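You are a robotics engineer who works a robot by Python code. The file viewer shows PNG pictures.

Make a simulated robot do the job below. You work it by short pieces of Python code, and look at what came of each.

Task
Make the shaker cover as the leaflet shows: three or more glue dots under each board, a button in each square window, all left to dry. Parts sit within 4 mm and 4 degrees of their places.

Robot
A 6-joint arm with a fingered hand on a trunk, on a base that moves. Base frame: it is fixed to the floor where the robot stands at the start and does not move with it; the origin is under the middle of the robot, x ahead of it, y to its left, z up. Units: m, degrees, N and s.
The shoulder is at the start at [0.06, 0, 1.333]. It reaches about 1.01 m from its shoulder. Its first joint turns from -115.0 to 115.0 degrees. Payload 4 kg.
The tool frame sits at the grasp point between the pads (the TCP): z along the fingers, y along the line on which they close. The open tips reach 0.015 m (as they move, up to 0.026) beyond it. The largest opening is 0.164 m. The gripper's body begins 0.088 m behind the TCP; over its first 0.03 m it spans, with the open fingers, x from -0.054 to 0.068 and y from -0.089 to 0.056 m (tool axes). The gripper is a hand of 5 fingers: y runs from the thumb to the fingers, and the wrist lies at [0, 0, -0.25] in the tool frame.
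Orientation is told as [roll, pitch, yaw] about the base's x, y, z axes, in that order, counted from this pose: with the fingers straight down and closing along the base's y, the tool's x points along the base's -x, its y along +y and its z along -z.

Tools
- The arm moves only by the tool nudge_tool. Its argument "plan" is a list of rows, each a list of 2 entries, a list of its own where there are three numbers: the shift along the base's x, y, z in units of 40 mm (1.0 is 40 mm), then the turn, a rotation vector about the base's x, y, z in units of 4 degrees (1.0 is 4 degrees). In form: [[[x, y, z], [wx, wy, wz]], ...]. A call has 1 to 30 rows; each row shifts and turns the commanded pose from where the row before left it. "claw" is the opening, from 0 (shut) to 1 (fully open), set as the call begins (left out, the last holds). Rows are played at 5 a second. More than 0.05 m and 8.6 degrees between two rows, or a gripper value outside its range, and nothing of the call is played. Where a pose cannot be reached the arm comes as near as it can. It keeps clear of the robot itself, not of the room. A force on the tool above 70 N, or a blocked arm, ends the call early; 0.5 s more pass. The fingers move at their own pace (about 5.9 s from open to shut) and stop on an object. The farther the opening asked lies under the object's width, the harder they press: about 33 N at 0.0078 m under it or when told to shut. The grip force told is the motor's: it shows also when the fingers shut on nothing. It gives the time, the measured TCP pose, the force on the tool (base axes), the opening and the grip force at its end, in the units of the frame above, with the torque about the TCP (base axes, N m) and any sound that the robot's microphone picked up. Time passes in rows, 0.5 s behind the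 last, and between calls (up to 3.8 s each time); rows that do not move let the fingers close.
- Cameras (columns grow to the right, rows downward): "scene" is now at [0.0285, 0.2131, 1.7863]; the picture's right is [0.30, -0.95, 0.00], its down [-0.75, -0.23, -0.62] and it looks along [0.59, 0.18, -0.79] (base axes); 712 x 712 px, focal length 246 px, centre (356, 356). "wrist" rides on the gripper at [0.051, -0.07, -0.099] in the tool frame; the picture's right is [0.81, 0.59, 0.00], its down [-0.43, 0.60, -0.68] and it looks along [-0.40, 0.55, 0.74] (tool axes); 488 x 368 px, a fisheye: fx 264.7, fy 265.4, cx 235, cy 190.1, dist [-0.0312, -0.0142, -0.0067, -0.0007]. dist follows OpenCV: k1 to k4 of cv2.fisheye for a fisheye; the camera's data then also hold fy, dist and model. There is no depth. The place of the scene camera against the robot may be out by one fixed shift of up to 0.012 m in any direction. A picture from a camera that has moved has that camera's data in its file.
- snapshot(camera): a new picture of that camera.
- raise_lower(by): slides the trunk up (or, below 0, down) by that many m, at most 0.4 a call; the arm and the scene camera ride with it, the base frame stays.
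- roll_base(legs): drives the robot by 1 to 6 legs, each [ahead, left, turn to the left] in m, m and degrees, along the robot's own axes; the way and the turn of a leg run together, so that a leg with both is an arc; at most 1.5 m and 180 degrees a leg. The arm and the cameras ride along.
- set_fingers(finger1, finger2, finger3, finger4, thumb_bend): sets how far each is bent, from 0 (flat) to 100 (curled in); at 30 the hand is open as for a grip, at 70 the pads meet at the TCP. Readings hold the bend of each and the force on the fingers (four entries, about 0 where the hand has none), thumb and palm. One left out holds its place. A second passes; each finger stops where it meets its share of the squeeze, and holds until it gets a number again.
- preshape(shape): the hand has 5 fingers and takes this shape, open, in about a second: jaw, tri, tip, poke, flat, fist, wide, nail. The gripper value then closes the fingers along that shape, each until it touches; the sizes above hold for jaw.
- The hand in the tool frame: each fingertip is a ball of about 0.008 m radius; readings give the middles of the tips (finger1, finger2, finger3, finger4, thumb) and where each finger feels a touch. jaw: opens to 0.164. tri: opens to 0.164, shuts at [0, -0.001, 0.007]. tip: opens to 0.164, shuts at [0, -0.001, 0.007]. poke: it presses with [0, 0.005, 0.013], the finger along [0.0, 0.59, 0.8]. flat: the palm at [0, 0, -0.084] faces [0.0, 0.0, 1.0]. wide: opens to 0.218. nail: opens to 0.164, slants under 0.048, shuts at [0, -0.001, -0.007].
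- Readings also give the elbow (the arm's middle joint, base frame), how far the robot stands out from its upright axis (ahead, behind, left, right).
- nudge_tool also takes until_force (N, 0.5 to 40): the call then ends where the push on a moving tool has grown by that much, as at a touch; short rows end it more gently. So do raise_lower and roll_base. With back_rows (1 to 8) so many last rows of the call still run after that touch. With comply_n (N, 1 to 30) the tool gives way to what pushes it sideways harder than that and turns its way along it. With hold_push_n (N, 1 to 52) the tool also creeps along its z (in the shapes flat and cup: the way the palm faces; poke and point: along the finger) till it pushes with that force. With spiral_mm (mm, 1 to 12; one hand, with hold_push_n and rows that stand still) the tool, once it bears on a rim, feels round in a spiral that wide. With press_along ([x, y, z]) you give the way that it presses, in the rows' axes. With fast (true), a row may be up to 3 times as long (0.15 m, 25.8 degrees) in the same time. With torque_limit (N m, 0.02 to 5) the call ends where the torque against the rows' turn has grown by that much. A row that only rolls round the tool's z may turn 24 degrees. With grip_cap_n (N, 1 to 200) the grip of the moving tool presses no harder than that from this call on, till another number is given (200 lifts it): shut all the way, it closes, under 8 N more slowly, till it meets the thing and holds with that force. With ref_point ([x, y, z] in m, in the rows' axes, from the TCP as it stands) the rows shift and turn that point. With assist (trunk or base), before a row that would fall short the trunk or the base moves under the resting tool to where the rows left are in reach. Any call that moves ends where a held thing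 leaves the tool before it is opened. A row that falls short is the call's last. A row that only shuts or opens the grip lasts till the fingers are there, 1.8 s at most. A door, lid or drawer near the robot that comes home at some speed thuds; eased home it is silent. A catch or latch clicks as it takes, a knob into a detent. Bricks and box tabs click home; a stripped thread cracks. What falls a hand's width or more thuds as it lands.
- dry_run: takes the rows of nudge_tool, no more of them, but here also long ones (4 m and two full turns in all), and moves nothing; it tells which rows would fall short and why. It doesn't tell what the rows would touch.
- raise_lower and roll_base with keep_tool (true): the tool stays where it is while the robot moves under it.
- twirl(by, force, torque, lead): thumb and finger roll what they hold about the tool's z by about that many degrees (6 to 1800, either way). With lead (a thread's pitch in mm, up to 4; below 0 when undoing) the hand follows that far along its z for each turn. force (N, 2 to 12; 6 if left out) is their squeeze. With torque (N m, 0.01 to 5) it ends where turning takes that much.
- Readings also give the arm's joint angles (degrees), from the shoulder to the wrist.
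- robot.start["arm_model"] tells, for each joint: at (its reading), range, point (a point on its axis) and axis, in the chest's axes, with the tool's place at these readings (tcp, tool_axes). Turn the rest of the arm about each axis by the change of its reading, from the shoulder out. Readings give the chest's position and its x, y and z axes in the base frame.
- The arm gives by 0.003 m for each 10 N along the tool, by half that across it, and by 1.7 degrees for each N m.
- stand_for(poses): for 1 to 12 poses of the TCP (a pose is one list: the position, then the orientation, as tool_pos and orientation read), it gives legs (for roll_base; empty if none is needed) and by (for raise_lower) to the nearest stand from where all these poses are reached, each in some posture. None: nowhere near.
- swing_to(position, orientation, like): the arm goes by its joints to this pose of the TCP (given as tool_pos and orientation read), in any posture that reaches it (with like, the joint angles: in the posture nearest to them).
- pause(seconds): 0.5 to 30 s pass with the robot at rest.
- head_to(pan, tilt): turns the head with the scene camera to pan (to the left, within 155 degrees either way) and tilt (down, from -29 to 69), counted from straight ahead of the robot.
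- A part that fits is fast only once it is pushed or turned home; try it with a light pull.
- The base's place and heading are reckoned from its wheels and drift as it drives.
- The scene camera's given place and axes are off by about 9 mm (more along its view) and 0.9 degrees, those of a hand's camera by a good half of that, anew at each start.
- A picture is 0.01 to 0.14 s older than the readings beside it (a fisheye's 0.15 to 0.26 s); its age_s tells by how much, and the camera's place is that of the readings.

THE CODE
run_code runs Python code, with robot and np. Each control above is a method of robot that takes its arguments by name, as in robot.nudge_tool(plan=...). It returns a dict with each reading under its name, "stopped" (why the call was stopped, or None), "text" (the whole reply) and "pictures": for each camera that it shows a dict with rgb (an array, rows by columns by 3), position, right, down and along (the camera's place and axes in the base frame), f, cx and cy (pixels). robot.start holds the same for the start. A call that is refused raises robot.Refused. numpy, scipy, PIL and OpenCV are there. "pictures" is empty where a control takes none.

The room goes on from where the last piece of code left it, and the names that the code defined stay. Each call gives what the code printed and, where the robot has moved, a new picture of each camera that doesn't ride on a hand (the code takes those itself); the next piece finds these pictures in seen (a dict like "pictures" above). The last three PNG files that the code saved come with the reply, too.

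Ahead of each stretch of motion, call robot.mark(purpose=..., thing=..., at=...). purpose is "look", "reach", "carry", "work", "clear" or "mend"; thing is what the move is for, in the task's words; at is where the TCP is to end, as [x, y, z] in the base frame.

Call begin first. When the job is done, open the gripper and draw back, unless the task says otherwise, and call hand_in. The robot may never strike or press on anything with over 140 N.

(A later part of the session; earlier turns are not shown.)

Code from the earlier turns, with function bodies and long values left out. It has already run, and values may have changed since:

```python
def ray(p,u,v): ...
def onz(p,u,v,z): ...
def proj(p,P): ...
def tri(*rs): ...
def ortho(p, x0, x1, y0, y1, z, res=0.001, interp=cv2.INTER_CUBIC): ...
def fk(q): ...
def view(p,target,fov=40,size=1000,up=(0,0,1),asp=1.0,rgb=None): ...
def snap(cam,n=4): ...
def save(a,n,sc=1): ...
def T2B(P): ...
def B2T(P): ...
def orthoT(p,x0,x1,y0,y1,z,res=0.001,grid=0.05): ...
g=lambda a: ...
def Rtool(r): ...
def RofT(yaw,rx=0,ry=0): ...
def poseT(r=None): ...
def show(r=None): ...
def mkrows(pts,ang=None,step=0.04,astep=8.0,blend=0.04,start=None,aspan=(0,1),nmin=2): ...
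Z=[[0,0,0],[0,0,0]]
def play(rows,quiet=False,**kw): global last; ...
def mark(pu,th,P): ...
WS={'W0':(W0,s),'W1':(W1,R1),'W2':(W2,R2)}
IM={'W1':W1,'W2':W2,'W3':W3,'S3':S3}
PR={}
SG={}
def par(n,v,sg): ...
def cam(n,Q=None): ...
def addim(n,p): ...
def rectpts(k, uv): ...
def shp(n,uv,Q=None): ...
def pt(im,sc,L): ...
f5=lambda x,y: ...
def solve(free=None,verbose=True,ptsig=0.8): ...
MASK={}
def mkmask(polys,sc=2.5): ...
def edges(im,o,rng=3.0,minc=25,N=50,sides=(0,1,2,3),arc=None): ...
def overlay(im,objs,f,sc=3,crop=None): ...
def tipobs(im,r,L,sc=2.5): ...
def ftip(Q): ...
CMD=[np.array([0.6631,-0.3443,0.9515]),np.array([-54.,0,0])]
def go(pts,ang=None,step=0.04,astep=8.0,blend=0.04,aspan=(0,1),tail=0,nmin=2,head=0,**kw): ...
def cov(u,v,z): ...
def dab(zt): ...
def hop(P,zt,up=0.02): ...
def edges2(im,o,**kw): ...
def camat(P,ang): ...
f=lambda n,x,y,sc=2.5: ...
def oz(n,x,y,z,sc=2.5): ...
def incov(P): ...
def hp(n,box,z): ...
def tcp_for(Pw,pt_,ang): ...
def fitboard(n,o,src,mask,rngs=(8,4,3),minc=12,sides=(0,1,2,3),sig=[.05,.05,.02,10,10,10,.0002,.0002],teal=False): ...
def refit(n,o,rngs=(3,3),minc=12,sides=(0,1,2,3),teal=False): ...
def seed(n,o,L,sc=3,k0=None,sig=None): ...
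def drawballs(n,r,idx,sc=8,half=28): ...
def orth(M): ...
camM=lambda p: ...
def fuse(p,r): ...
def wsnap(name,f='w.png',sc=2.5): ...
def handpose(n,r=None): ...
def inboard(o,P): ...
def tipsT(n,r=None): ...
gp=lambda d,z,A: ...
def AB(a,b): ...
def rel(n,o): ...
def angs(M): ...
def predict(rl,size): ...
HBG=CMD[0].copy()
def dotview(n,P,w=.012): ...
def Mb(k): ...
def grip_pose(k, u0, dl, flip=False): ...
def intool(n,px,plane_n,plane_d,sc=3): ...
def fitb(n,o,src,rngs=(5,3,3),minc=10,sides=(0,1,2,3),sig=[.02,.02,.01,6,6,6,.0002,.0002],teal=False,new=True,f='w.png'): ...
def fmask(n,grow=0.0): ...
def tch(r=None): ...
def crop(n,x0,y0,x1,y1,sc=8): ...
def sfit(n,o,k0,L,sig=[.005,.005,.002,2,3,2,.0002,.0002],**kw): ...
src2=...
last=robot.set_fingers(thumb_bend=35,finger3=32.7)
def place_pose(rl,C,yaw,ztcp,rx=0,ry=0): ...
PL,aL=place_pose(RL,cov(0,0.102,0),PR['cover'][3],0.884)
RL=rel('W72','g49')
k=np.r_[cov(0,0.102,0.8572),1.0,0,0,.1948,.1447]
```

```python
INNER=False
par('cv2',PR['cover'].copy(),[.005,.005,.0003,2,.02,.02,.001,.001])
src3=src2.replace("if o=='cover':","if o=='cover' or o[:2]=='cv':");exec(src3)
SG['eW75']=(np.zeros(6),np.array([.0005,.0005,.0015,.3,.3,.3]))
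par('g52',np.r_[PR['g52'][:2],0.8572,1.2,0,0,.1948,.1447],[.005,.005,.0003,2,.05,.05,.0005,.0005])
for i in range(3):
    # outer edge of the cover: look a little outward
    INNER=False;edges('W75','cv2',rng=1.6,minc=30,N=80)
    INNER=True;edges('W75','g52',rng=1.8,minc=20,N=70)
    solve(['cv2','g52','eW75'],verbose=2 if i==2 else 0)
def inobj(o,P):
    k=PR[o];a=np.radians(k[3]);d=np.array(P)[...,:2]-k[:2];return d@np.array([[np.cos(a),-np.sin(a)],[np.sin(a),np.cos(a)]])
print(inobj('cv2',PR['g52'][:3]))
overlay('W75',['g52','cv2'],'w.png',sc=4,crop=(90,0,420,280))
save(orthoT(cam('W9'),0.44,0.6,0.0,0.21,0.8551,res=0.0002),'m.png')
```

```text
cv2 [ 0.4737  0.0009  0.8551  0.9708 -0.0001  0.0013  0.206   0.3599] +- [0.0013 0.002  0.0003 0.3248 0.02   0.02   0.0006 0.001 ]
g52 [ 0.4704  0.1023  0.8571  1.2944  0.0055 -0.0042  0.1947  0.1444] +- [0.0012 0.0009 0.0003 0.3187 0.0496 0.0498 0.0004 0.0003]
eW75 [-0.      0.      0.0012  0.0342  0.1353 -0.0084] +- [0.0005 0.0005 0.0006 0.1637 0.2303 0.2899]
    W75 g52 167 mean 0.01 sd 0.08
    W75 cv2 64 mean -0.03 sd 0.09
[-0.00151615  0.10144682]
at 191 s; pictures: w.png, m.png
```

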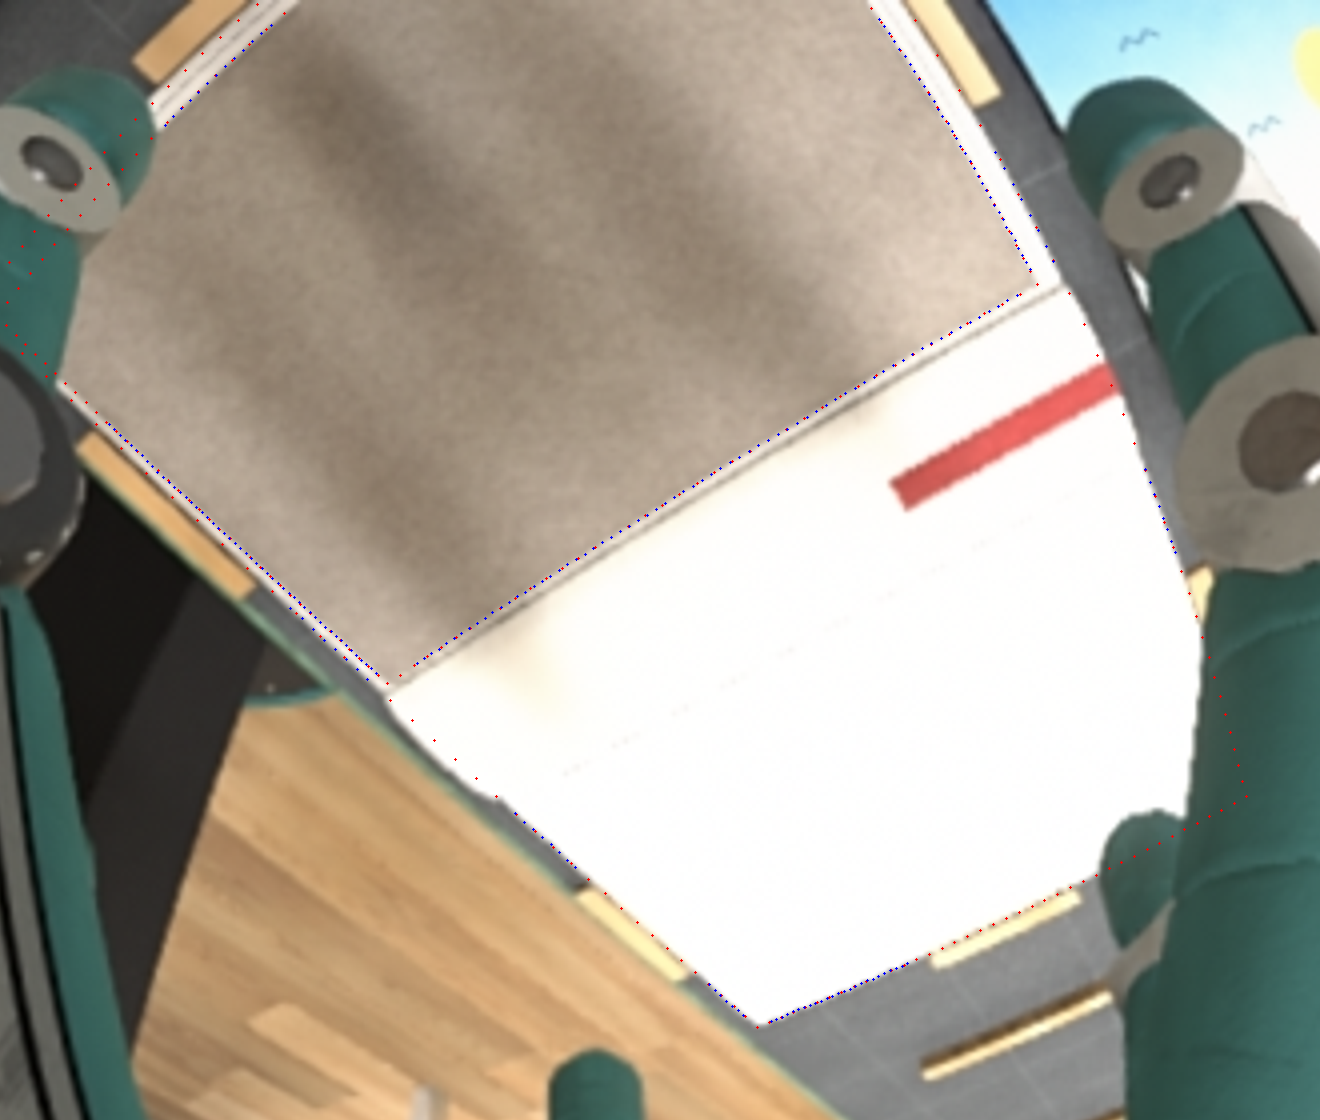

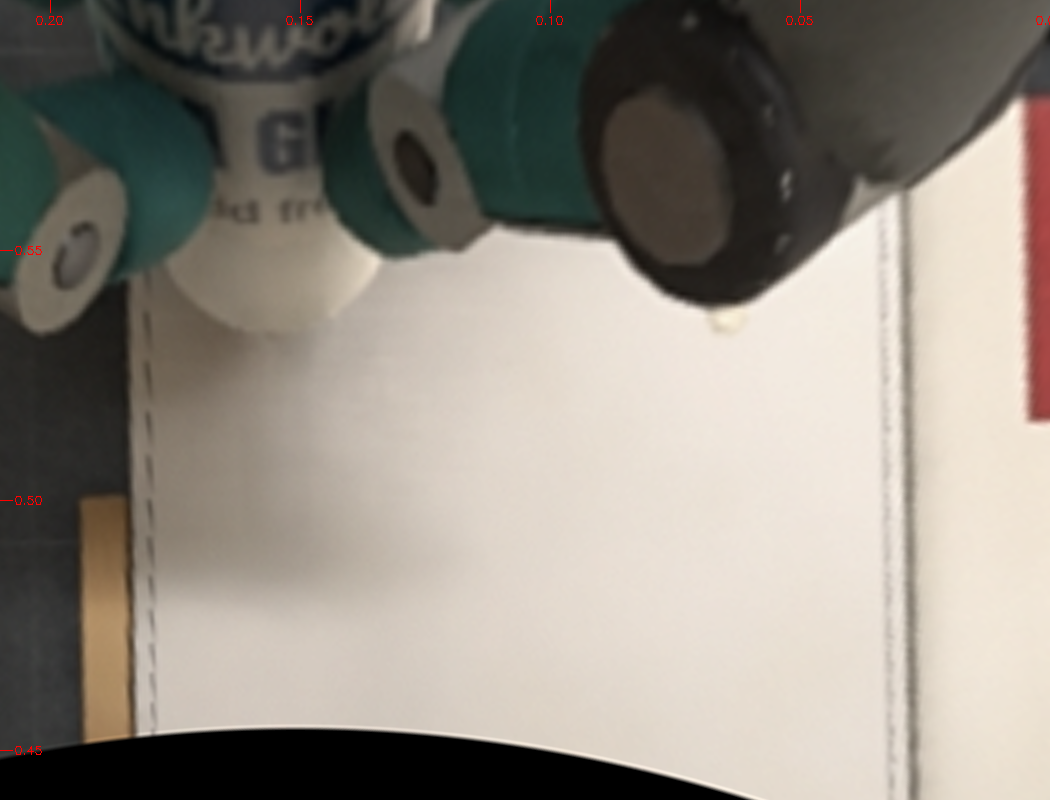

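```python
INNER=True
mark('reach','glue bottle',HBG)
r=go([[0.56,-0.12,1.025],[HBG[0],HBG[1],1.025],HBG],ang=[-180,0,0],step=0.045,blend=0.03,claw=0.42,grip_cap_n=6)
p=wsnap('W76',f=None);save(np.hstack([p['rgb'],WS['W49'][0]['rgb']]),'w.png',1.6)
```

```text
t 194.4 P [ 0.6607 -0.3427  0.9536] ang [-179.8   -0.4   -0.1] F [1.0, -0.6, -0.2] M [0.0, -0.01, 0.0] open 0.0696 gf 0.0 ff [0.0, 0.0, 0.0, 0.0, 0.0, 0.0] bend [53.0, 53.0, 53.0, 53.0, 53.0] stop None
   ["joints allow a turn about the tool's z of: [110.0, -230.0]"]
at 194 s; pictures: scene, w.png
```

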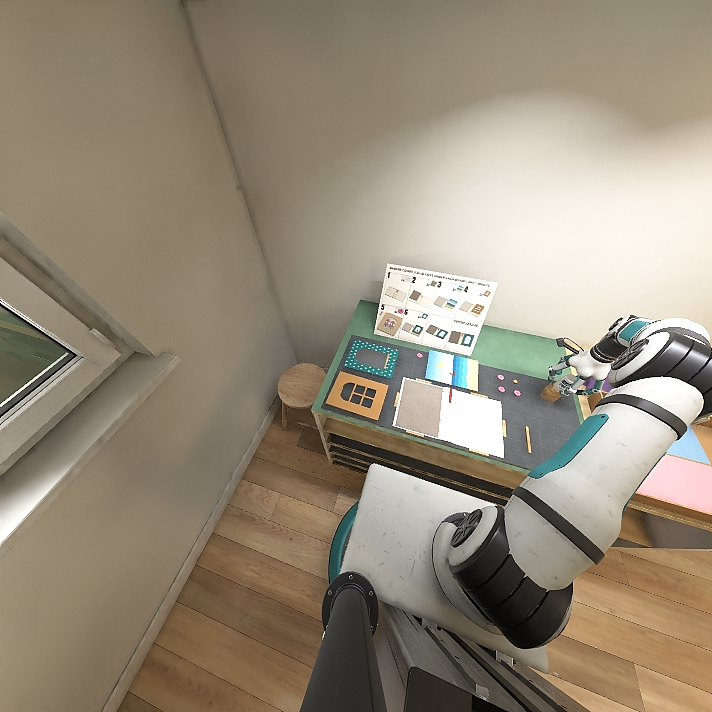

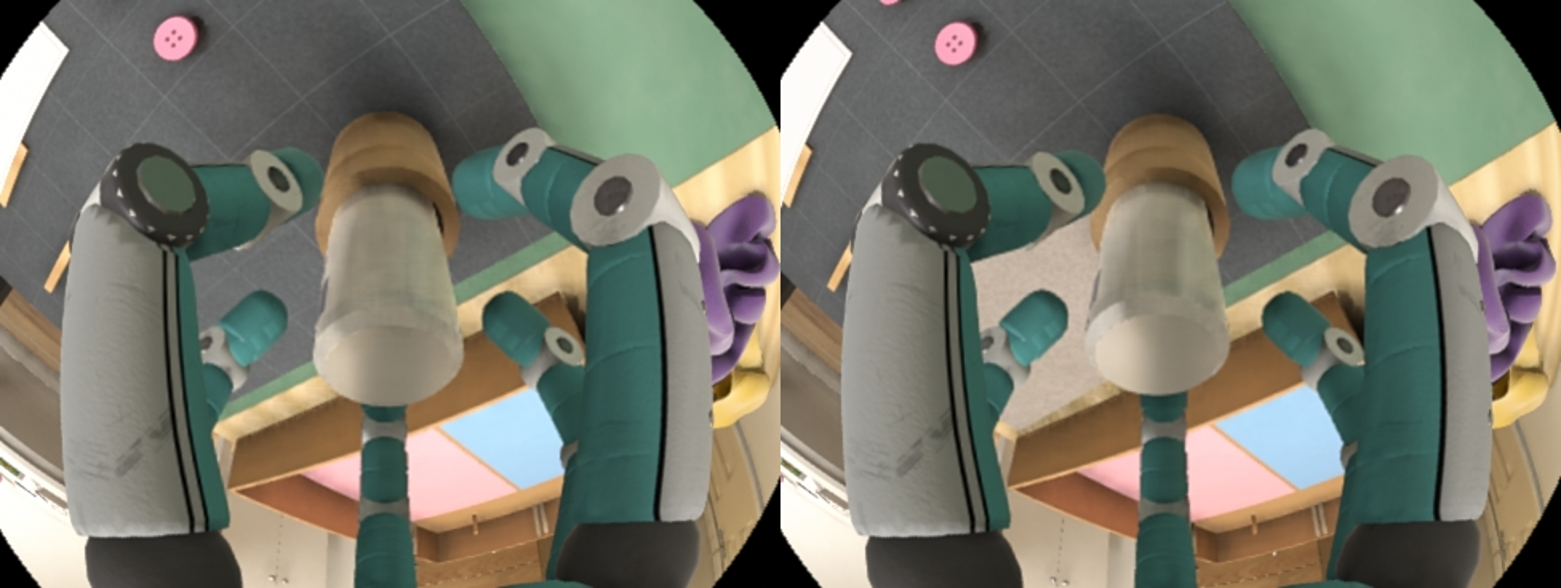

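```python
def grip_bottle():
    play([Z]*7,claw=0.0,quiet=True)
    for i in range(4):
        if min(last['finger forces'][:5])>2.5: break
        play([Z]*2,quiet=True)
    show();return min(last['finger forces'][:5])>2.5
D=[cov(0.06,-0.142,0),cov(0.06,-0.062,0),cov(-0.06,-0.062,0),cov(-0.06,-0.142,0)]
D=[D[3],D[2],D[1],D[0]]
if grip_bottle():
    ZG=poseT()[0][2];zt=ZG-0.0100;print(zt)
    mark('carry','glue bottle',[*D[0][:2],zt+0.008])
    r=go([[HBG[0],HBG[1],1.035],[0.52,-0.22,1.02],[*D[0][:2],zt+0.03],[*D[0][:2],zt+0.008]],step=0.04,blend=0.02)
    p=wsnap('W77',sc=2)
```

```text
t 197.7 P [ 0.6606 -0.3428  0.9536] ang [-179.9   -0.4   -0.1] F [-0.6, 0.2, 2.0] M [0.01, -0.01, 0.0] open 0.0324 gf 4.5 ff [3.6, 4.8, 4.5, 4.7, 4.8, 0.0] bend [61.0, 61.0, 62.0, 62.0, 62.0] stop None
   ['mean force: [-0.03, -0.03, 0.29]', 'touch: [[0.019, -0.0054, 0.0066], [0.0132, 0.016, 0.007], [-0.0099, 0.0159, 0.0064], [-0.0168, -0.0058, 0.0069], [0.0016, -0.0182, 0.0074]]', "joints allow a turn about the tool's z of: [110.0, -230.0]"]
0.9435999999999999
t 201.4 P [ 0.4147 -0.1408  0.9527] ang [-179.9    0.     0. ] F [-0.4, 0.5, -0.6] M [-0.03, -0.02, 0.02] open 0.0318 gf 6.2 ff [4.8, 6.5, 6.1, 5.9, 7.0, 0.0] bend [61.0, 61.0, 62.0, 63.0, 62.0] stop None
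   ['touch: [[0.0191, -0.0057, 0.0068], [0.0135, 0.0165, 0.0069], [-0.0096, 0.0159, 0.0073], [-0.0156, -0.005, 0.0071], [0.0009, -0.0183, 0.0064]]', "joints allow a turn about the tool's z of: [100.0, -240.0]"]
at 201 s; pictures: scene, w.png
```

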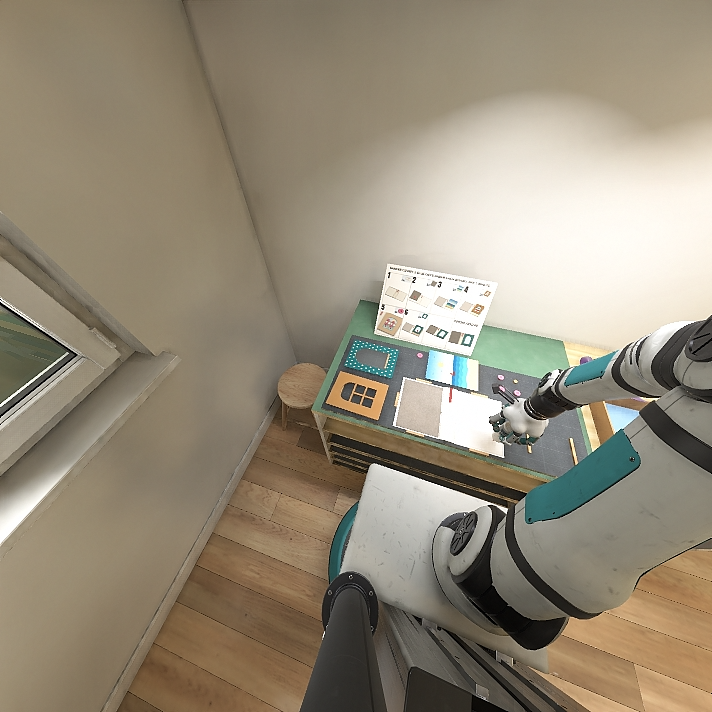

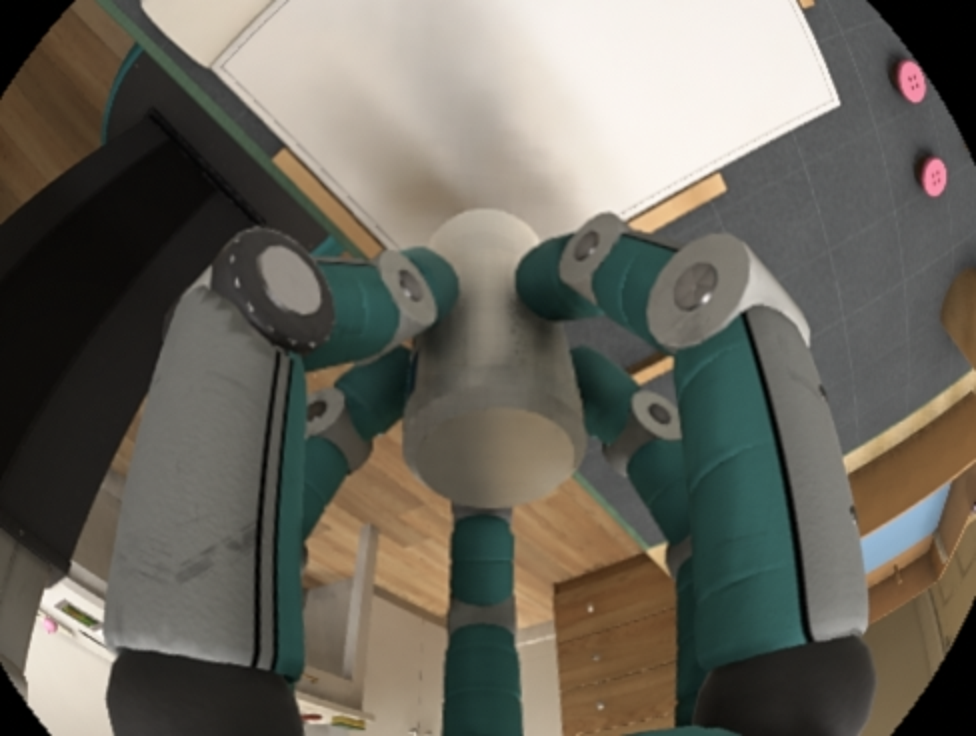

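```python
def dots(D,zt,tag):
    out=[]
    for i,d in enumerate(D):
        mark('work','glue dot',[*d[:2],zt])
        if i: hop(d,zt)
        p=dab(zt);n='W%s%d'%(tag,i);WS[n]=(p,last);addim(n,fuse(p,last));out.append(n)
        if not last['stopped']: print('NO TOUCH');break
        zt=poseT()[0][2]
    return out
N=dots(D,zt,'p')
save(np.vstack([np.hstack([IM[n]['rgb'] for n in N[:2]]),np.hstack([IM[n]['rgb'] for n in N[2:]])]),'w.png',1.7)
```

```text
dab [ 0.416 -0.141] 0.9425 203.2 [-0.5, 0.1, -0.3] True
dab [ 0.414 -0.061] 0.941 206.3 [1.0, 0.2, 0.2] True
dab [ 0.534 -0.058] 0.9426 209.5 [0.4, -0.4, -0.3] True
dab [ 0.536 -0.138] 0.9419 212.6 [0.2, 0.6, 0.2] True
at 213 s; pictures: scene, w.png
```

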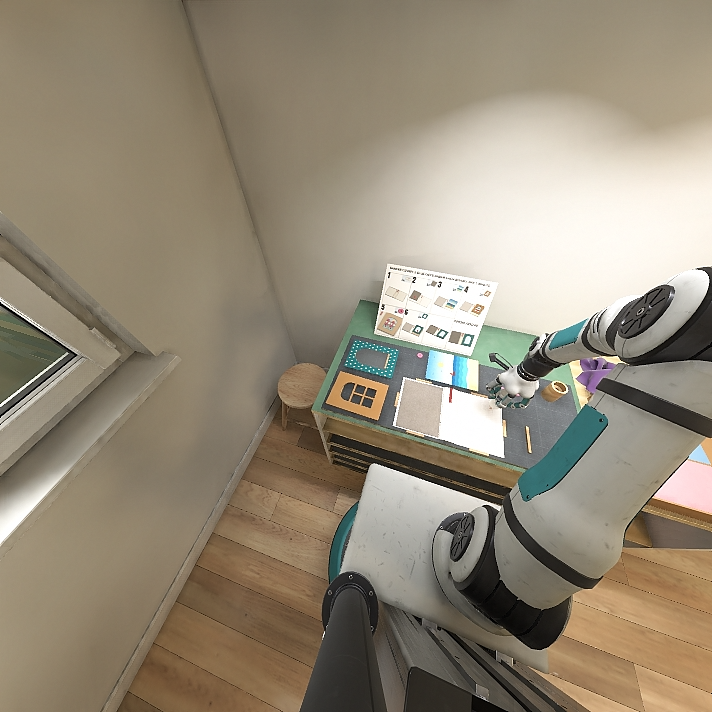

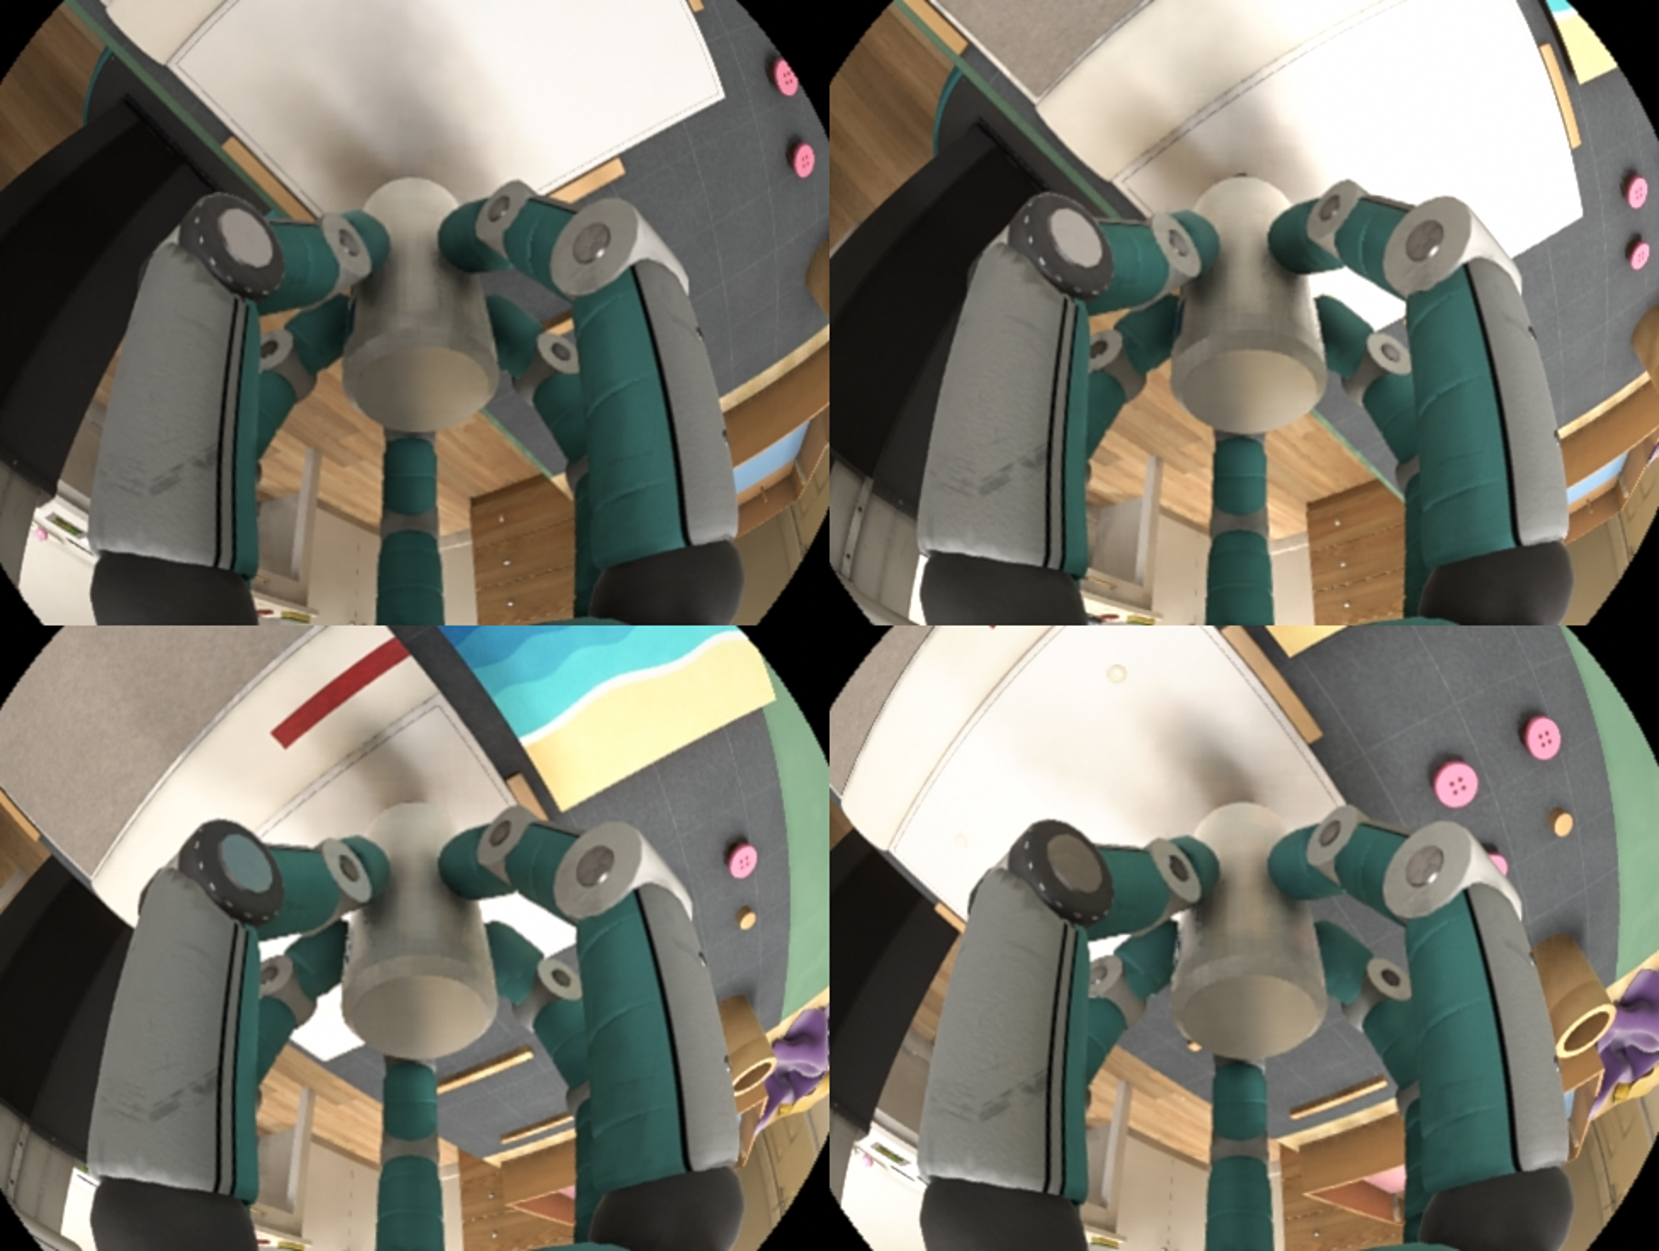

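```python
def bottle_back():
    mark('carry','glue bottle',HBG)
    c=CMD[0].copy()
    r=go([[c[0],c[1],1.0],[0.635,-0.30,1.04],[HBG[0],HBG[1],1.035],[HBG[0],HBG[1],0.998]],step=0.04,blend=0.03,quiet=True)
    p=snap('wrist',1);save(p['rgb'],'b.png',1.3)
    if r['stopped']: show();return False
    r=go([[HBG[0],HBG[1],0.9525]],step=0.006,until_force=5)
    return poseT()[0][2]<0.957
if bottle_back():
    mark('clear','glue bottle',[HBG[0],HBG[1],1.012])
    r=go([[HBG[0],HBG[1],1.012]],step=0.025,head=3,claw=1.0,quiet=True)
    mark('reach','picture',[0.670,0.034,0.867])
    r=go([[0.60,-0.22,1.02],[0.60,-0.08,1.0]],ang=[-120,0,0],step=0.045,blend=0.04,tail=1)
    p=wsnap('W78',sc=3);addim('W78',p)
```

```text
t 218.1 P [ 0.66   -0.3431  0.9524] ang [-179.9    0.1   -0.1] F [-0.6, -0.2, -0.1] M [0.01, -0.03, -0.01] open 0.0319 gf 6.0 ff [4.7, 6.7, 5.4, 6.2, 6.8, 0.0] bend [61.0, 61.0, 62.0, 63.0, 62.0] stop None
   ['touch: [[0.0198, -0.0067, 0.0068], [0.0126, 0.0155, 0.0068], [-0.0106, 0.0152, 0.0067], [-0.0162, -0.0045, 0.0069], [0.0008, -0.0188, 0.0072]]', "joints allow a turn about the tool's z of: [110.0, -230.0]"]
t 225.9 P [ 0.6014 -0.0775  1.0012] ang [-120.1    0.1   -0.1] F [-0.5, -0.4, -0.6] M [-0.01, -0.02, 0.01] open 0.1623 gf 0.0 ff [0.0, 0.1, 0.0, 0.0, 0.0, 0.1] bend [30.0, 30.0, 30.0, 30.0, 31.0] stop None
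   ["joints allow a turn about the tool's z of: [150.0, -190.0]"]
at 226 s; pictures: scene, b.png, w.png
```

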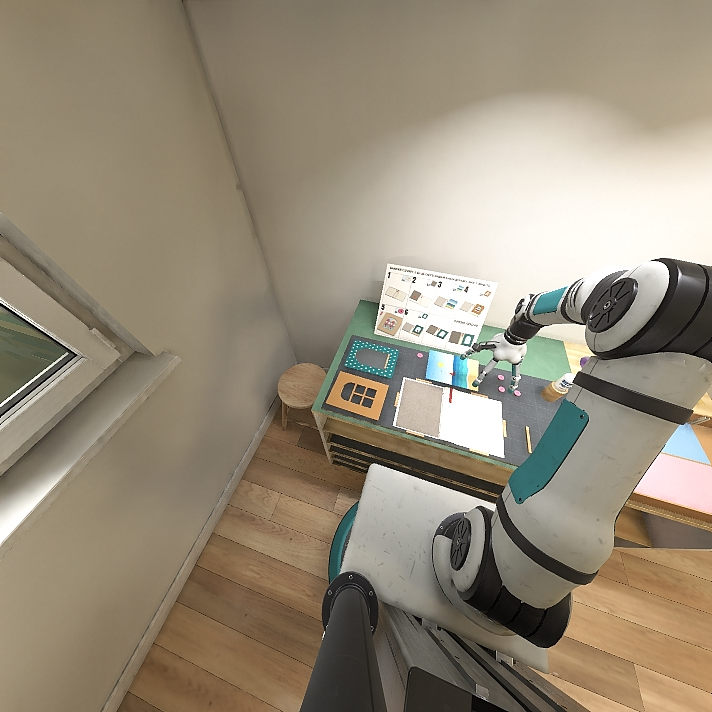

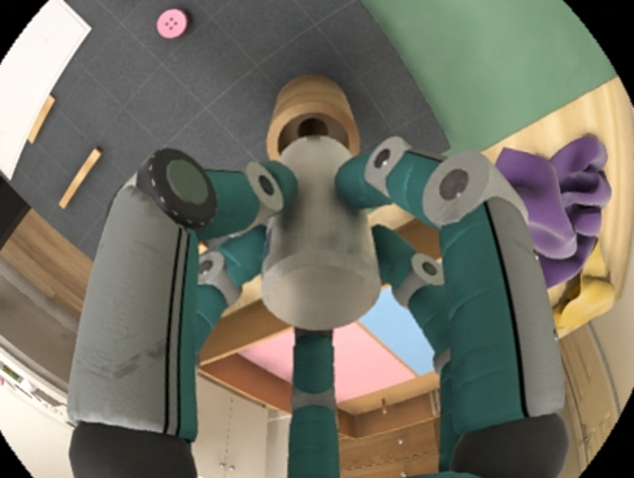

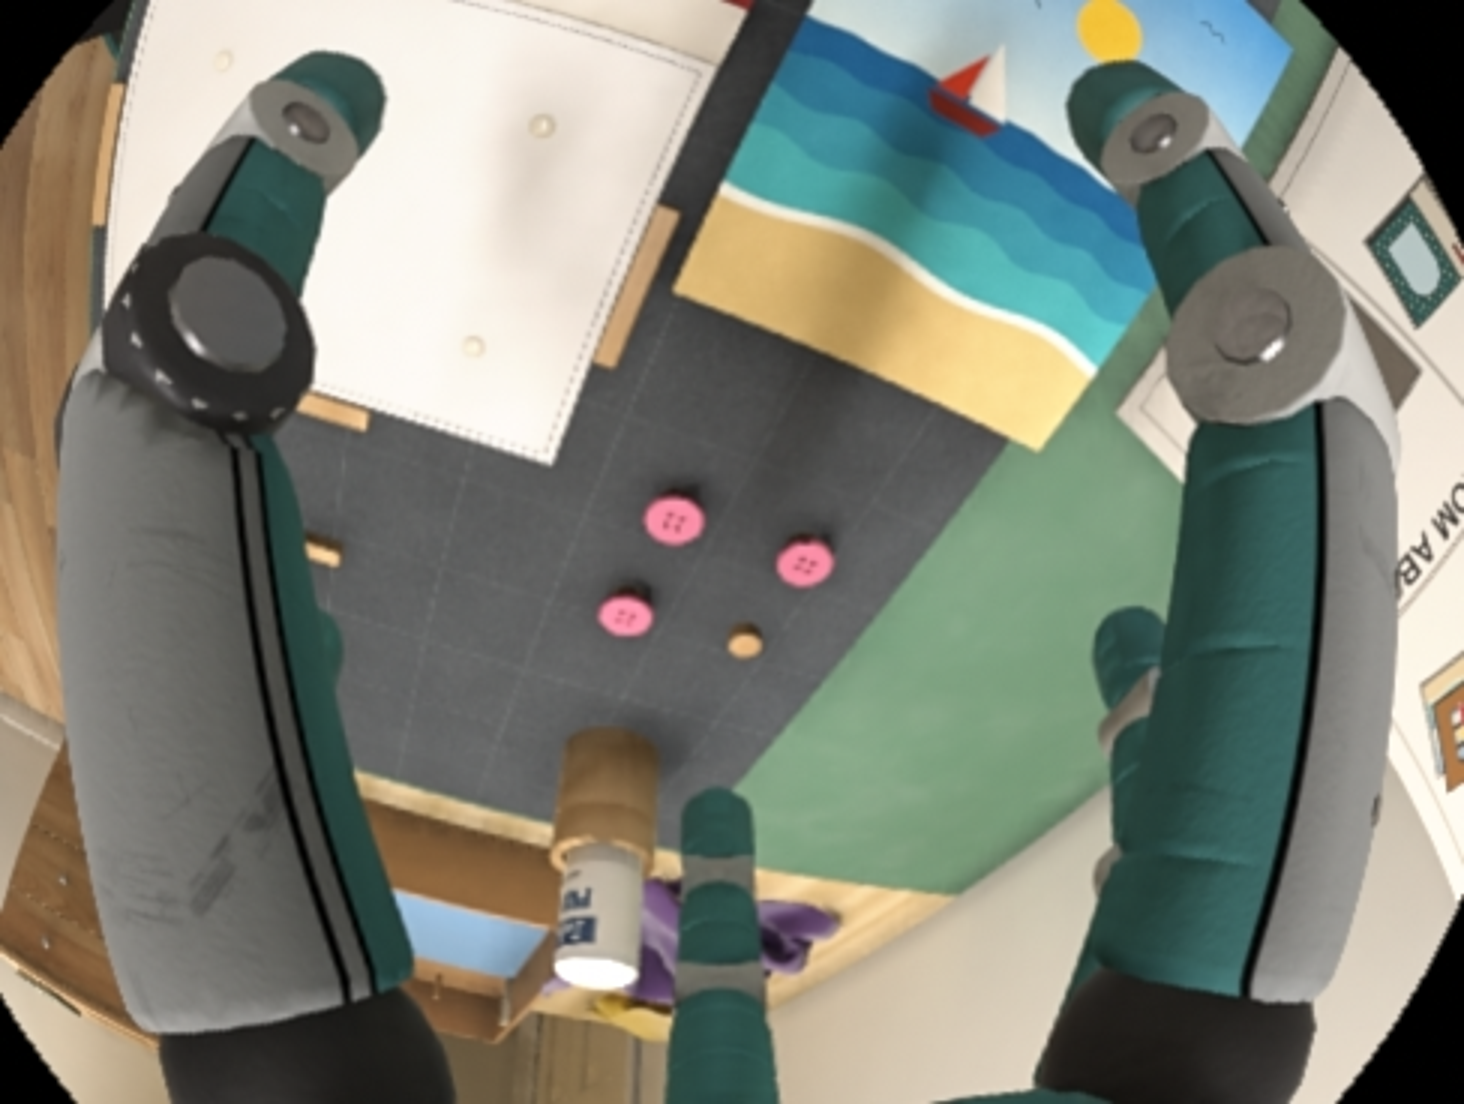

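```python
for q in [(1116,412),(1168,340),(1268,185),(1340,48)]: print('leaflet foot',oz('W78',*q,0.851,3).round(4))
INNER=False
MASK['W78']=fmask('W78')
par('p1',PR['pic'].copy(),[.005,.005,.0007,2,.1,.1,.0005,.0005]);par('cv3',PR['cover'].copy(),[.001,.001,.0003,.2,.02,.02,.0005,.0005])
SG['eW78']=(np.zeros(6),np.array([.001,.001,.001,.2,.2,.2]))
for rg in (3,2,2):
    edges('W78','p1',rng=rg,minc=25,N=70);edges('W78','cv3',rng=rg,minc=40,N=80);solve(['p1','cv3','eW78'],verbose=0)
solve(['p1','cv3','eW78'],verbose=2)
print(shp('p1',[(-.5,.5),(.5,.5),(-.5,-.5),(.5,-.5)]).round(4));print(cov(.1027,0.025,0),cov(.1027,0.072,0))
for q in [(1007,440),(737,785)]: print('mat far',oz('W78',*q,0.8533,3).round(4))
overlay('W78',['p1','cv3'],'w.png')
```

```text
leaflet foot [ 0.7667 -0.0632  0.851 ]
leaflet foot [ 0.7662 -0.0262  0.851 ]
leaflet foot [0.7652 0.053  0.851 ]
leaflet foot [0.7653 0.1361 0.851 ]
p1 [ 0.6641  0.007   0.8626 90.9421  0.013   0.0141  0.1958  0.146 ] +- [0.0008 0.0009 0.0006 0.1856 0.0948 0.0979 0.0004 0.0003]
cv3 [0.4734 0.0022 0.8551 0.9651 0.0005 0.0005 0.2053 0.3599] +- [0.0008 0.0008 0.0003 0.1579 0.02   0.02   0.0004 0.0005]
eW78 [-0.0005  0.0002  0.0002  0.001   0.068   0.0388] +- [0.0008 0.0008 0.0006 0.133  0.1264 0.1587]
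    W78 p1 148 mean -0.00 sd 0.09
    W78 cv3 44 mean -0.00 sd 0.06
[[ 0.5927 -0.0921  0.8626]
 [ 0.5895  0.1037  0.8626]
 [ 0.7387 -0.0897  0.8625]
 [ 0.7355  0.1061  0.8626]]
[0.57530351 0.02933389 0.        ] [0.57446591 0.07632642 0.        ]
mat far [ 0.7301 -0.0946  0.8533]
mat far [ 0.735  -0.343   0.8533]
at 226 s; pictures: w.png
```

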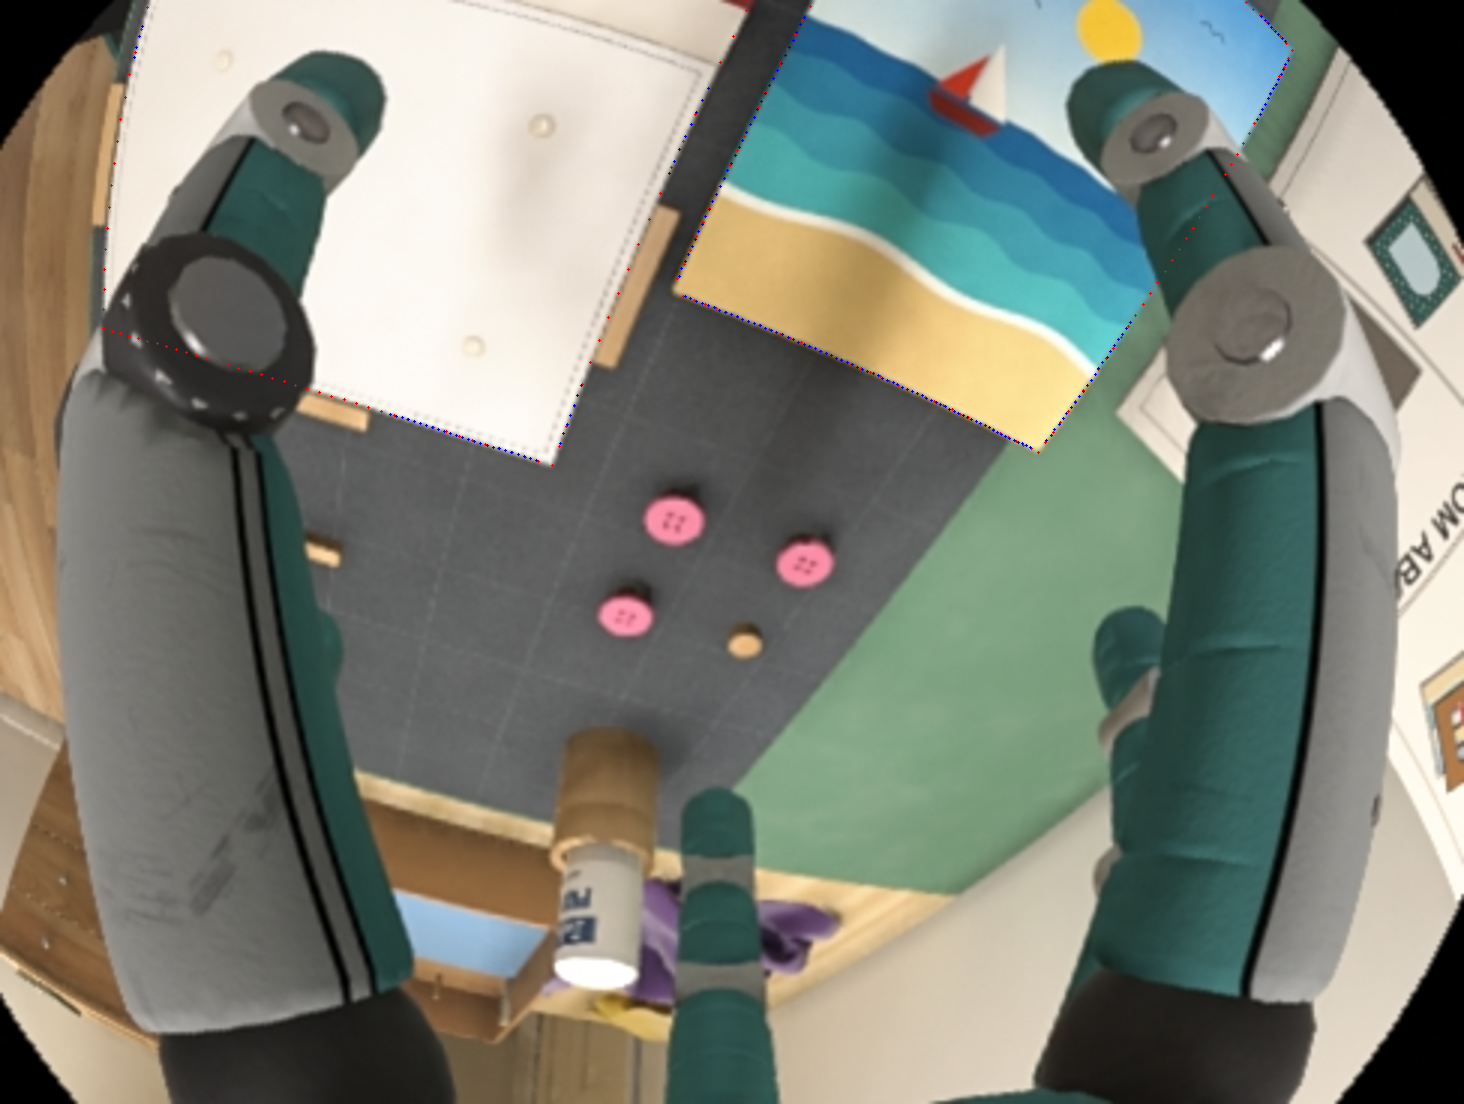

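```python
GM=np.array([0.0009,-0.0078,0.0])
def pick_pose(k,u0,z,rx=0,ry=0):
    ang=[k[3]-180,rx,ry];c=k[:3]+Mb(k)@np.array([u0,0,0]);c[2]=z
    return tcp_for(c,GM,ang),ang
P,ang=pick_pose(PR['p1'],0.028,0.8650,ry=0.4);print(P,ang)
mark('reach','picture',P)
last=robot.set_fingers(finger1=5,finger4=5,finger2=27,finger3=27,thumb_bend=29.2)
r=go([P+[-0.005,0,0.085],P+[0,0,0.022]],ang=ang,step=0.04,blend=0.04,aspan=(0,0.7),tail=1,grip_cap_n=10)
fitb('W79','p2',np.r_[PR['p1'][:2],0.8633,PR['p1'][3],0,0,.1953,.1455],rngs=(4,2,2),sig=[.005,.005,.001,2,.3,.3,.0003,.0003],minc=22)
print(tipsT('W79').round(4))
```

```text
[0.6714552  0.03425914 0.86494545] [np.float64(-89.05789601825946), 0, 0.4]
t 229.4 P [0.671  0.0342 0.8888] ang [-89.2  -0.    0.3] F [0.4, -0.1, -0.1] M [0.03, -0.03, 0.02] open 0.1086 gf 0.0 ff [0.0, 0.0, 0.1, 0.0, 0.1, 0.0] bend [9.0, 27.0, 27.0, 4.0, 30.0] stop None
   ["joints allow a turn about the tool's z of: [170.0, -170.0]"]
p2 [ 0.6639  0.0072  0.8628 90.9696 -0.0243  0.0363  0.1954  0.1453] +- [0.0001 0.0002 0.0003 0.0889 0.1015 0.2494 0.0003 0.0002]
    W79 p2 163 mean -0.00 sd 0.08
[[ 0.593  -0.0917  0.8629]
 [ 0.5897  0.1037  0.8628]
 [ 0.7382 -0.0892  0.8628]
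 [ 0.7349  0.1062  0.8627]]
tips in board [[0.136, 0.0265, 0.0356], [0.083, -0.0848, 0.0219], [-0.0278, -0.0844, 0.0208], [-0.083, 0.0283, 0.0365], [0.028, 0.0824, 0.0211]]
[[ 0.6352  0.1428  0.8983]
 [ 0.7473  0.0917  0.8846]
 [ 0.7489 -0.0191  0.8835]
 [ 0.6371 -0.0763  0.8993]
 [ 0.5811  0.0339  0.8839]]
at 229 s; pictures: scene, w.png
```

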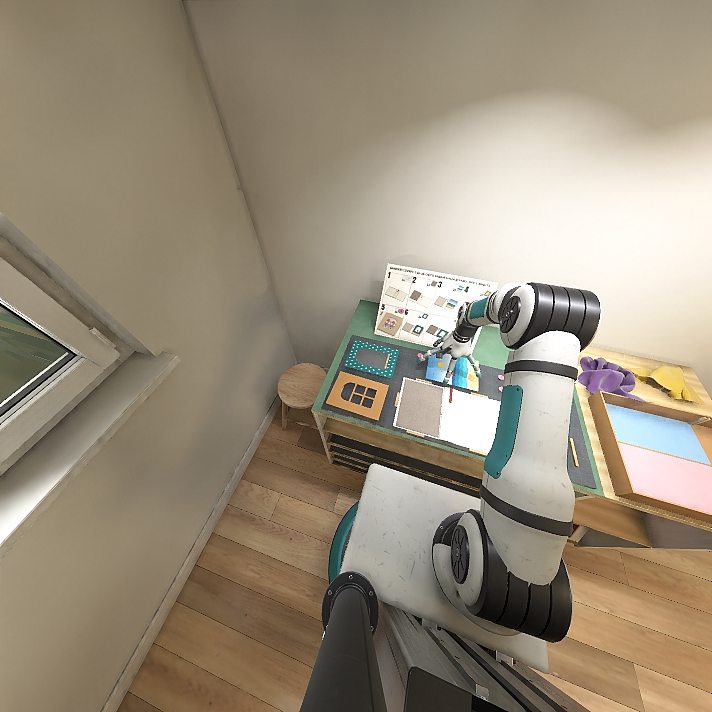

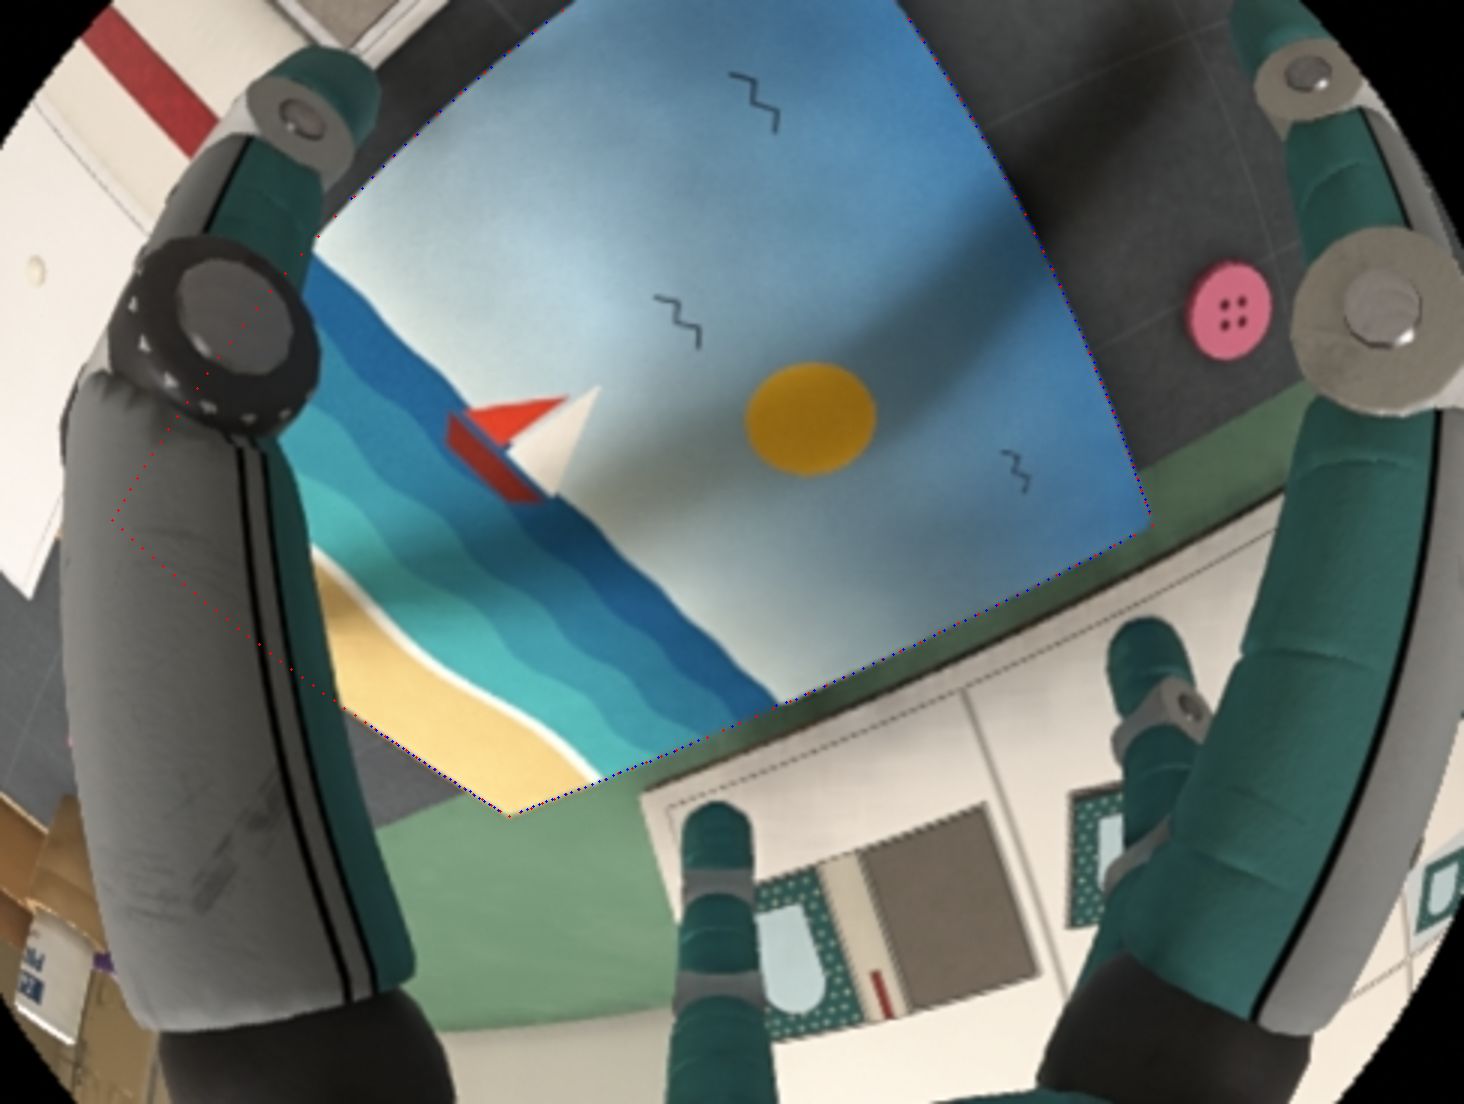

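```python
P[2]=0.8643
r=go([P],step=0.008,tail=0);tch()
fitb('W80','p3',PR['p2'],rngs=(4,2,2),sig=[.005,.005,.001,2,.5,.5,.0003,.0003],minc=22)
print(tipsT('W80').round(4))
```

```text
t 230.7 P [0.6719 0.0372 0.8662] ang [-89.2  -0.    0.3] F [1.0, -0.5, 0.4] M [-0.01, 0.02, 0.01] open 0.1086 gf 0.1 ff [0.0, 0.0, 0.0, 0.0, 0.1, 0.1] bend [9.0, 27.0, 27.0, 4.0, 30.0] stop None
   ["joints allow a turn about the tool's z of: [170.0, -170.0]"]
p3 [ 0.664   0.0074  0.8629 90.8718  1.8362 -0.1735  0.1956  0.1451] +- [0.0002 0.0002 0.0004 0.1036 0.1261 0.3714 0.0003 0.0003]
    W80 p3 124 mean -0.02 sd 0.18
[[ 0.593  -0.0914  0.8595]
 [ 0.59    0.104   0.8658]
 [ 0.738  -0.0892  0.86  ]
 [ 0.735   0.1062  0.8663]]
tips in board [[0.1377, 0.0264, 0.0088], [0.0843, -0.0849, -0.0036], [-0.0264, -0.0847, -0.0012], [-0.0813, 0.0278, 0.0167], [0.0292, 0.0822, -0.002]]
[[ 0.6355  0.1443  0.876 ]
 [ 0.7476  0.0931  0.8623]
 [ 0.7491 -0.0177  0.8611]
 [ 0.6374 -0.0748  0.8769]
 [ 0.5814  0.0354  0.8615]]
at 231 s; pictures: scene, w.png
```

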